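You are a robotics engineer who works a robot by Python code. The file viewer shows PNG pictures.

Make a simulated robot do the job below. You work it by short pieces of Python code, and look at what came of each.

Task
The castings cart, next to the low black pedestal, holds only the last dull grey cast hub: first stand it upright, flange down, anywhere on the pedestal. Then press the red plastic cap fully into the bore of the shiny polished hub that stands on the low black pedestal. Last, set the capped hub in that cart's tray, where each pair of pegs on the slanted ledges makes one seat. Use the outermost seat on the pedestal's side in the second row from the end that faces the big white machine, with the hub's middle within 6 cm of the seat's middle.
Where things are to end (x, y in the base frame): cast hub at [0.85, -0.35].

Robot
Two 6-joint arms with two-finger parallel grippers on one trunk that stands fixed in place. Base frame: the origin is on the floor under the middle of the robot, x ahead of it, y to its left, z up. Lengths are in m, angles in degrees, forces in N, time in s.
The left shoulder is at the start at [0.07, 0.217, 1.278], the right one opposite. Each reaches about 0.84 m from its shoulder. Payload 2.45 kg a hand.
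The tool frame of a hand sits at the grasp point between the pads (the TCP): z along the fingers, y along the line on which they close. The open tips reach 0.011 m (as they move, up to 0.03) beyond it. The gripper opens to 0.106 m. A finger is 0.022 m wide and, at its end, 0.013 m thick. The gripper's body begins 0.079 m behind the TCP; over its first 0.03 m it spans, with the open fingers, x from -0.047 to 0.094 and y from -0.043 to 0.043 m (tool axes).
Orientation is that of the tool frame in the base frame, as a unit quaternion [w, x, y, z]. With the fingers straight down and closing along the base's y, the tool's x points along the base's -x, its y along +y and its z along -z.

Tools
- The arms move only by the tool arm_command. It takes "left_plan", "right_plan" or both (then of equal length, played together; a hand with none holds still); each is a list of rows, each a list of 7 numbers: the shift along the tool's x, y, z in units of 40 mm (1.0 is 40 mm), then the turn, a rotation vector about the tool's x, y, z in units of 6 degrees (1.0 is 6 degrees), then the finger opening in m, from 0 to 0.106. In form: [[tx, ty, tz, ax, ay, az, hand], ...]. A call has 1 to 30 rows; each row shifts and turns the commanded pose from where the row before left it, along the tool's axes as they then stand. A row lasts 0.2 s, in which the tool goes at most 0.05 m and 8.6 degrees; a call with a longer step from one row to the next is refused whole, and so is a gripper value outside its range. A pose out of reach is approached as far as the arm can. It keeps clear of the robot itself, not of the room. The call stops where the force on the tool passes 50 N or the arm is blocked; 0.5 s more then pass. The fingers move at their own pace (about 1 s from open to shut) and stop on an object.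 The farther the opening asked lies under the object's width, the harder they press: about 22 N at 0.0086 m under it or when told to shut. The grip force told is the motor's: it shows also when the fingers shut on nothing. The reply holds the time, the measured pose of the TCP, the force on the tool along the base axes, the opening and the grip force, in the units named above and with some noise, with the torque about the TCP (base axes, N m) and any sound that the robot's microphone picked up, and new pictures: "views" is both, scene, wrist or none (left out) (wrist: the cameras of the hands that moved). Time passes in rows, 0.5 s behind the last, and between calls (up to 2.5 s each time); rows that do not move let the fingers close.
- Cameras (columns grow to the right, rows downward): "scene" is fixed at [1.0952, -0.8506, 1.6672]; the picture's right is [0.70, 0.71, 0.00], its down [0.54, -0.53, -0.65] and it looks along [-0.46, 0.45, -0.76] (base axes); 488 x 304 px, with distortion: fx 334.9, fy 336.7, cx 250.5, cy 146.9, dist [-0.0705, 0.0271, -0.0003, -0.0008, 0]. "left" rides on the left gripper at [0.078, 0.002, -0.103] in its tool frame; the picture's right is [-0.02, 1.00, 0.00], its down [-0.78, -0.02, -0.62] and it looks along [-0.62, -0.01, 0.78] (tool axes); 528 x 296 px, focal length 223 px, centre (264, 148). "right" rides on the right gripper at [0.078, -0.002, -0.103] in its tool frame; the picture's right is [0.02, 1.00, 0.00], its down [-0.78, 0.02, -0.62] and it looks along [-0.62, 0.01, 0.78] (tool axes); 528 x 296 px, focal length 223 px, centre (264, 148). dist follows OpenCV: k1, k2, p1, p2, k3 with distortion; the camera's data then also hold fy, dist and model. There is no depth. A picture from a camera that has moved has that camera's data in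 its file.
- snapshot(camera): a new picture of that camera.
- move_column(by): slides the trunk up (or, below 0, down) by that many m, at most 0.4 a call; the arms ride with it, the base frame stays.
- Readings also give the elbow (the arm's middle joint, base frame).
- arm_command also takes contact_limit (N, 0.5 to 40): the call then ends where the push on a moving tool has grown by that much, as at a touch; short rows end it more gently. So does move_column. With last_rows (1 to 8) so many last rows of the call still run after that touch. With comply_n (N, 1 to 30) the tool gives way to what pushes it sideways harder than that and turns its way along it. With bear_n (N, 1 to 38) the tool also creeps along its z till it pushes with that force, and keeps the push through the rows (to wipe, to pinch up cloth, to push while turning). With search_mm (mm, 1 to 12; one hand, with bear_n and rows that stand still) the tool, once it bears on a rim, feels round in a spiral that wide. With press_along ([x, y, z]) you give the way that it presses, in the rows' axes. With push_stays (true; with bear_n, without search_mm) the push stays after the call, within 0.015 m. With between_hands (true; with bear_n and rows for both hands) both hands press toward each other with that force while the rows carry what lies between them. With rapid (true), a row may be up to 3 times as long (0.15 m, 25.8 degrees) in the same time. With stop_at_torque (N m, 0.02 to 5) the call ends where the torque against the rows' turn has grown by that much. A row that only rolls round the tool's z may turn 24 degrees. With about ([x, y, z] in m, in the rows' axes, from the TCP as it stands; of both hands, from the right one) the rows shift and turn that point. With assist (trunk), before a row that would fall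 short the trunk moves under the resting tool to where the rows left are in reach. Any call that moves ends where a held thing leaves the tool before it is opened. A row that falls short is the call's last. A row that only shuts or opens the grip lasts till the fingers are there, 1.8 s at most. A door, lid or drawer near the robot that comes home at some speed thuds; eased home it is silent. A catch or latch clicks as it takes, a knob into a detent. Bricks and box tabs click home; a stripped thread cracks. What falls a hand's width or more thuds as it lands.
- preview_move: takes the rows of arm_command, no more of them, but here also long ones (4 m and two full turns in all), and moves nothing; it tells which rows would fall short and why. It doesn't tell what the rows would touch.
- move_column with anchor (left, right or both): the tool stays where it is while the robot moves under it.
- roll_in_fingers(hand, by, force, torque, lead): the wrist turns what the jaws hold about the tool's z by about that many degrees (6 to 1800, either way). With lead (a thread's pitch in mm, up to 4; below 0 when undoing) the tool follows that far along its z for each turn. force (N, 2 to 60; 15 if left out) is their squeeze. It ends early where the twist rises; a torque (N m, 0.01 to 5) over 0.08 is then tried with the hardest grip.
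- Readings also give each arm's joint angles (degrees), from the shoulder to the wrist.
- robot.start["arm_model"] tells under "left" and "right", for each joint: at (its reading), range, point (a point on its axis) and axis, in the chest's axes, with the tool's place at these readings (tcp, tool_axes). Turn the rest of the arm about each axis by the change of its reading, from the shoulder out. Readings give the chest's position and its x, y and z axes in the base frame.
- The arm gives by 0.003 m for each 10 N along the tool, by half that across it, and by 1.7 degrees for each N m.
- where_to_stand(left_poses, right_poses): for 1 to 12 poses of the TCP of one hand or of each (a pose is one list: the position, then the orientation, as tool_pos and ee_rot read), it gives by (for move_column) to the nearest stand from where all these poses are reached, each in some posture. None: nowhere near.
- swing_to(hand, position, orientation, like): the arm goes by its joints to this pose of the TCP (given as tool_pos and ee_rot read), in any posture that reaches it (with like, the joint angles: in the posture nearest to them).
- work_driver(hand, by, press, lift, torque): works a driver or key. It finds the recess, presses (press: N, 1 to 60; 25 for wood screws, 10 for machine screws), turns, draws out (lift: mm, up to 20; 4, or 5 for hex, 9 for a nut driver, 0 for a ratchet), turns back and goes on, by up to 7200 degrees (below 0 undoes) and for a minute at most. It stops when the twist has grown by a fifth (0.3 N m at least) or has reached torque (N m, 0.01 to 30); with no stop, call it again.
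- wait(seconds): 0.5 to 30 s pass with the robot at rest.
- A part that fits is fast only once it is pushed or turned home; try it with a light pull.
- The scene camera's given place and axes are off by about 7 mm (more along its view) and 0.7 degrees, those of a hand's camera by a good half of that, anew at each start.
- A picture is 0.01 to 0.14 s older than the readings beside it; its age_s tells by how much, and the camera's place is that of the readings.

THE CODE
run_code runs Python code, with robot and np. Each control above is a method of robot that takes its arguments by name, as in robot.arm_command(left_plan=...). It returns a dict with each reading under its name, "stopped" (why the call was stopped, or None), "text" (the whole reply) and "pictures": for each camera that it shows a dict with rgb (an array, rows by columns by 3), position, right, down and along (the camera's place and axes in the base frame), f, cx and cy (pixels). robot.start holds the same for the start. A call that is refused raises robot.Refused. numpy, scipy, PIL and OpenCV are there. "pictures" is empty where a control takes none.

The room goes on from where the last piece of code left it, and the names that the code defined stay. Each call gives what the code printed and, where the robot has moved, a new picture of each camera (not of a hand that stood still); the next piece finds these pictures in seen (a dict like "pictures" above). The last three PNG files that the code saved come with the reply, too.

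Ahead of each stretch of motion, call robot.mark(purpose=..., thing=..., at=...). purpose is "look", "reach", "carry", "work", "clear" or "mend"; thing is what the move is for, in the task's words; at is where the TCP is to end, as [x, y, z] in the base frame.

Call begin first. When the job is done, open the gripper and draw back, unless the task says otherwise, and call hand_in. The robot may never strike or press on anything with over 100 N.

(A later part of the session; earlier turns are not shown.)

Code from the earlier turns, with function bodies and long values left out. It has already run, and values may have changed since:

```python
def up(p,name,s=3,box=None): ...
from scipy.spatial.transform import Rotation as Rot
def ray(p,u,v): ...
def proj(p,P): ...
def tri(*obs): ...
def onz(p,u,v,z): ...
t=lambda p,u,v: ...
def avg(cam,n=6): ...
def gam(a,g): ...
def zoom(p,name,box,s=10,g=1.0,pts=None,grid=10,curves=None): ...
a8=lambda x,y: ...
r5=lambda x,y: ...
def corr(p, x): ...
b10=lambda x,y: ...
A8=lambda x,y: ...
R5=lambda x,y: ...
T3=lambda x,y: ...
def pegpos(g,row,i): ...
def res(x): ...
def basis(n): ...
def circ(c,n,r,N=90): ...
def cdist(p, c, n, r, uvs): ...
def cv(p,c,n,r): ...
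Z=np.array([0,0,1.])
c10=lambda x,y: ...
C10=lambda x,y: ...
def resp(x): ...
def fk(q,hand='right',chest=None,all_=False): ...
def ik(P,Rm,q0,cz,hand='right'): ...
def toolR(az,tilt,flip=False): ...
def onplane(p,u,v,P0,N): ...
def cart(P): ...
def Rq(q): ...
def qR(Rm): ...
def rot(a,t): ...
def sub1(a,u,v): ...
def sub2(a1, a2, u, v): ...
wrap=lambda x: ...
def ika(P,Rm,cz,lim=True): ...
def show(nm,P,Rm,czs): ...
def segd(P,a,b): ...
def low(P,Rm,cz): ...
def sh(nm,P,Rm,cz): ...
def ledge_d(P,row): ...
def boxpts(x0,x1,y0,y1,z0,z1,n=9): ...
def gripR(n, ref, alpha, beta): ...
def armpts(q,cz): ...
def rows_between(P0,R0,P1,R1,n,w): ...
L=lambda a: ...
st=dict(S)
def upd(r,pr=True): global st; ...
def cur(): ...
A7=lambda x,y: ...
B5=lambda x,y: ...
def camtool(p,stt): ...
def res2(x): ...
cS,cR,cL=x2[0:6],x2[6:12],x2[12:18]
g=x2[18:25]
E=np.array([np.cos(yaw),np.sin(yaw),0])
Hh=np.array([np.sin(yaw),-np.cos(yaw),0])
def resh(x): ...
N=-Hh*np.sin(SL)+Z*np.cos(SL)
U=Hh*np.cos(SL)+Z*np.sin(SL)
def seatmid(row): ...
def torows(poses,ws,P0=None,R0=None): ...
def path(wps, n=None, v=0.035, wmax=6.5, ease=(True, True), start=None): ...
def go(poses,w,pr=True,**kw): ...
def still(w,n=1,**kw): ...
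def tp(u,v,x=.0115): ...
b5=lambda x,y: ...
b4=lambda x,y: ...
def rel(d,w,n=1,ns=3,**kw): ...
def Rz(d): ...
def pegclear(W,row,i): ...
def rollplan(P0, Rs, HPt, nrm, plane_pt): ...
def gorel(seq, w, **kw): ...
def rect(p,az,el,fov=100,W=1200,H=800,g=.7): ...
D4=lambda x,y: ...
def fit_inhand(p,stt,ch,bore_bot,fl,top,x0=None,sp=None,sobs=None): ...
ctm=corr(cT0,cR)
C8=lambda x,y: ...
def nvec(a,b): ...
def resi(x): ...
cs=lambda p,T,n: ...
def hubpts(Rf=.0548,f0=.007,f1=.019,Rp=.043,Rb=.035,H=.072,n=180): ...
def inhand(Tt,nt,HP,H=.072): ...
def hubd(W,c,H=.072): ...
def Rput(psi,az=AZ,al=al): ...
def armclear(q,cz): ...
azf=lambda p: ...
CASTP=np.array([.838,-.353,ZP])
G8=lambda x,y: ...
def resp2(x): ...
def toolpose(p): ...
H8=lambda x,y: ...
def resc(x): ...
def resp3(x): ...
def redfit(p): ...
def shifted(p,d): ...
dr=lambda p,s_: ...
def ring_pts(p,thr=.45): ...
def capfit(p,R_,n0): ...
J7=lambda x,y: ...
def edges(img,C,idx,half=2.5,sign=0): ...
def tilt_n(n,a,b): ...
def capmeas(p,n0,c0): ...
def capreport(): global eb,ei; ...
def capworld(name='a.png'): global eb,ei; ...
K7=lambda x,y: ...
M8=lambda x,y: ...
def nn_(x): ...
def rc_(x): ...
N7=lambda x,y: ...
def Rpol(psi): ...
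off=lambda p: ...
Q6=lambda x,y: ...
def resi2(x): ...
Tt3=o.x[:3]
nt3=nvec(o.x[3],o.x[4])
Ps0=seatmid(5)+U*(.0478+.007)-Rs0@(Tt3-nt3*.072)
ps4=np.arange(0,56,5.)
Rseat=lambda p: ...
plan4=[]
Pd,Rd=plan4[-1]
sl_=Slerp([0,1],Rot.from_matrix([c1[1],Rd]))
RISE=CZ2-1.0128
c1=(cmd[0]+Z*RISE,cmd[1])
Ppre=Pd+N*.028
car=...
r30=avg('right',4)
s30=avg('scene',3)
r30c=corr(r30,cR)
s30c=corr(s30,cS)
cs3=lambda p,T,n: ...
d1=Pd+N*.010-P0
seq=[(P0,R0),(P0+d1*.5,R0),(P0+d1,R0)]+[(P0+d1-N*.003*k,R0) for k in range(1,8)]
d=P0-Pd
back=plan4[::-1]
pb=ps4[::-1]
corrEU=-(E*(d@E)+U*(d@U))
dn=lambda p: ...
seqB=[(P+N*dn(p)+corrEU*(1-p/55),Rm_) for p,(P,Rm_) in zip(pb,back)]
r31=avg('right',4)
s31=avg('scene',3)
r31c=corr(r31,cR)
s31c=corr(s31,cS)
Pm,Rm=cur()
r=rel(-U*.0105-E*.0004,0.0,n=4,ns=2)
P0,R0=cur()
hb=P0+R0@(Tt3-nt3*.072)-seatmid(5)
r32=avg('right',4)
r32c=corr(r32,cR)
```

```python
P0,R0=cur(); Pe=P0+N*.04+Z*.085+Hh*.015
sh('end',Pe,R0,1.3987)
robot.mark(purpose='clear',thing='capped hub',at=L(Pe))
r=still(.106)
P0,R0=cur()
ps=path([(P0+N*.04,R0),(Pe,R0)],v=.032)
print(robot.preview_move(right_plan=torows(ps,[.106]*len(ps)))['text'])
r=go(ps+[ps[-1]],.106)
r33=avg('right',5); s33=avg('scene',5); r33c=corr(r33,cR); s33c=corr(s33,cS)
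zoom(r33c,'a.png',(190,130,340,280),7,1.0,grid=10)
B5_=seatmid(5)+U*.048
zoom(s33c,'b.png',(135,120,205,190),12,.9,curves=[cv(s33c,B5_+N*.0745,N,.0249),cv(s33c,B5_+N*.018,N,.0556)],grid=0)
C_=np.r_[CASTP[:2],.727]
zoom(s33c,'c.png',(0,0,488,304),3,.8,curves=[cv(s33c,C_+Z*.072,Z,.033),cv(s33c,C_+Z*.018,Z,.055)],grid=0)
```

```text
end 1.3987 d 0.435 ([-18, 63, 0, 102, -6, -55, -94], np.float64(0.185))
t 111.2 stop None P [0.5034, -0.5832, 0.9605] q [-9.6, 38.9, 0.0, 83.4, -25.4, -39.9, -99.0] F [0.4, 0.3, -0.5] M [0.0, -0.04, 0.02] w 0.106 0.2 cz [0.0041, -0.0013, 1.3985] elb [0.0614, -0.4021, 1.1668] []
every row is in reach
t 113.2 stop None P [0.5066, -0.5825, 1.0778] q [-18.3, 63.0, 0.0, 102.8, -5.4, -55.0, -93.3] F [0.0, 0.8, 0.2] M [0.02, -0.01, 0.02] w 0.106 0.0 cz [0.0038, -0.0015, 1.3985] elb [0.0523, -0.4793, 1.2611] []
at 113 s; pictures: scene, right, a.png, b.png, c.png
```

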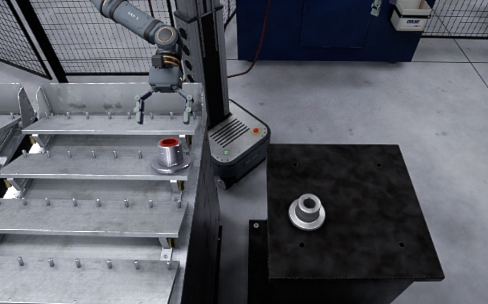

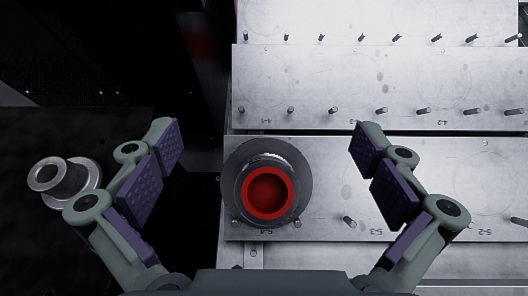

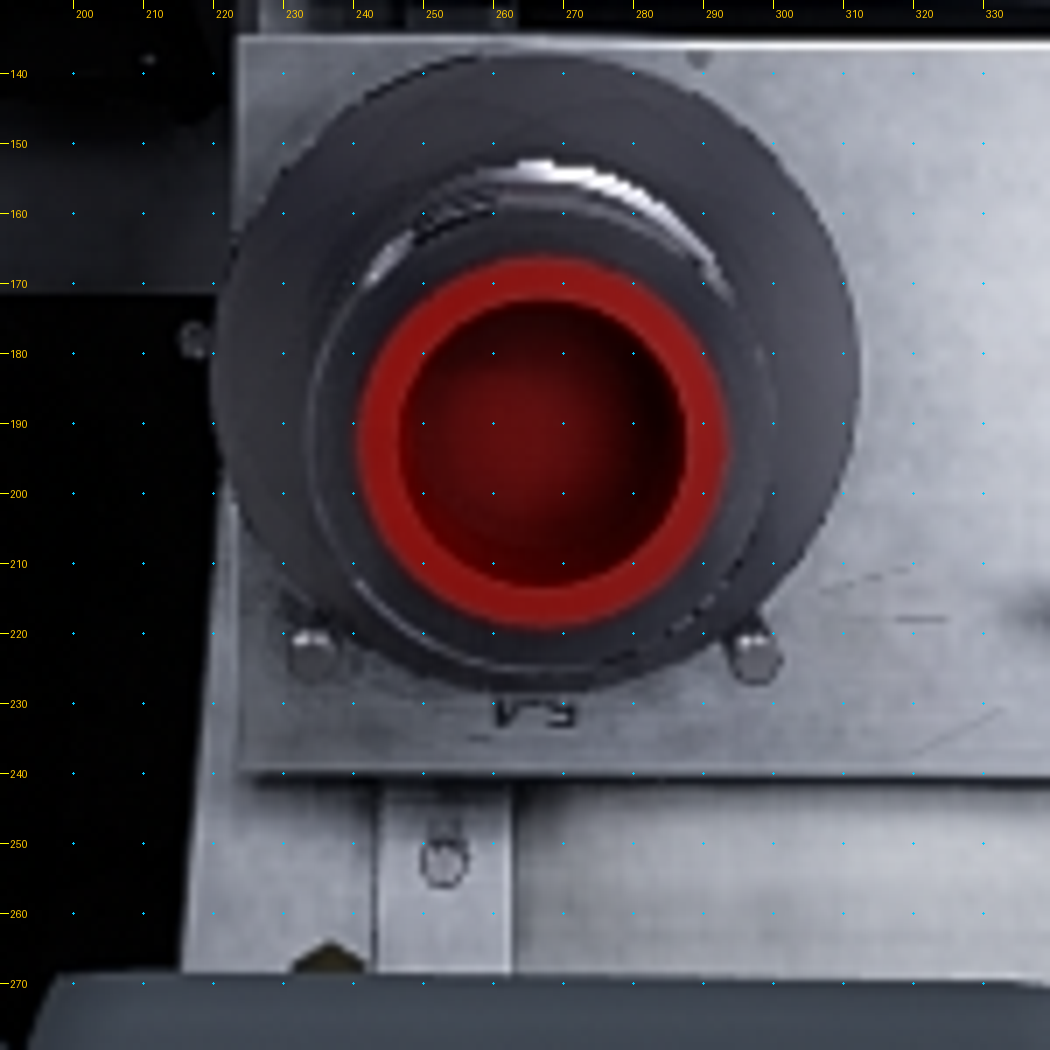

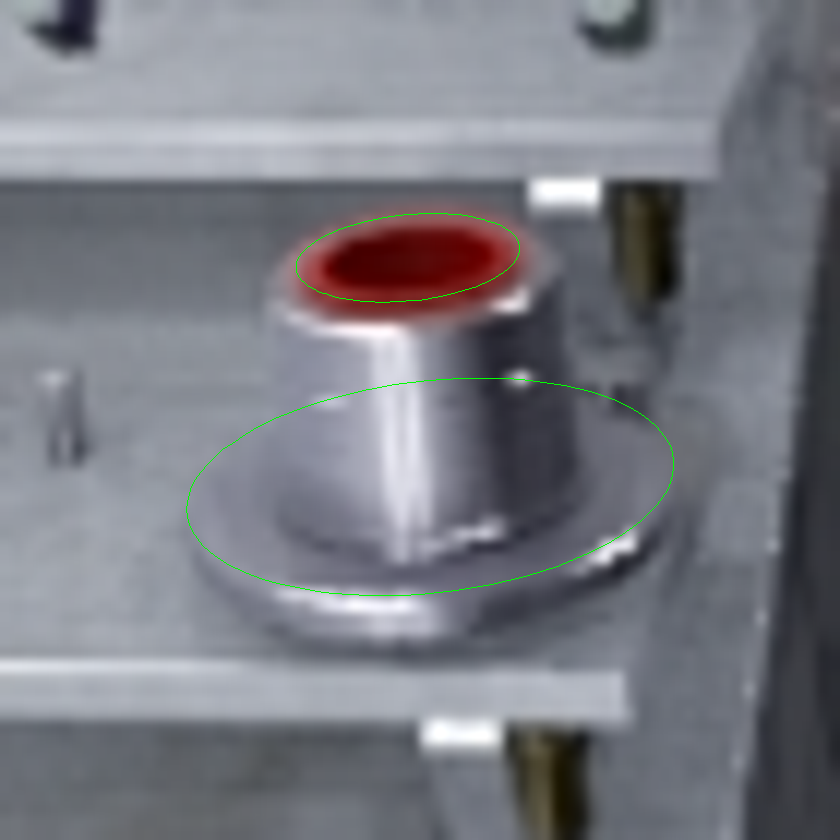

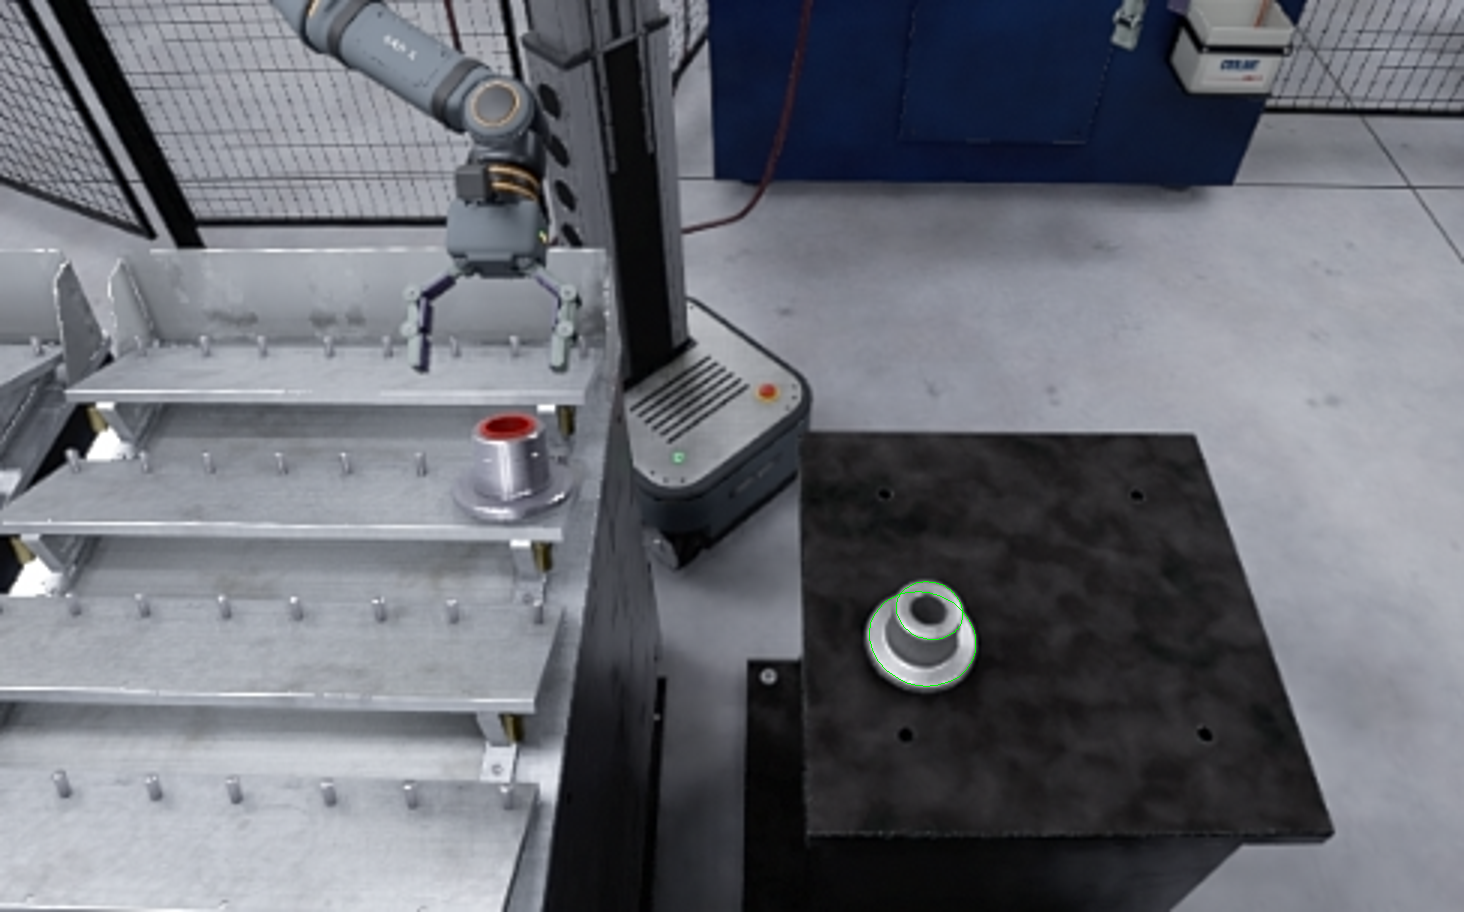

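Request:
hand_in()

```text
Handed in.
```

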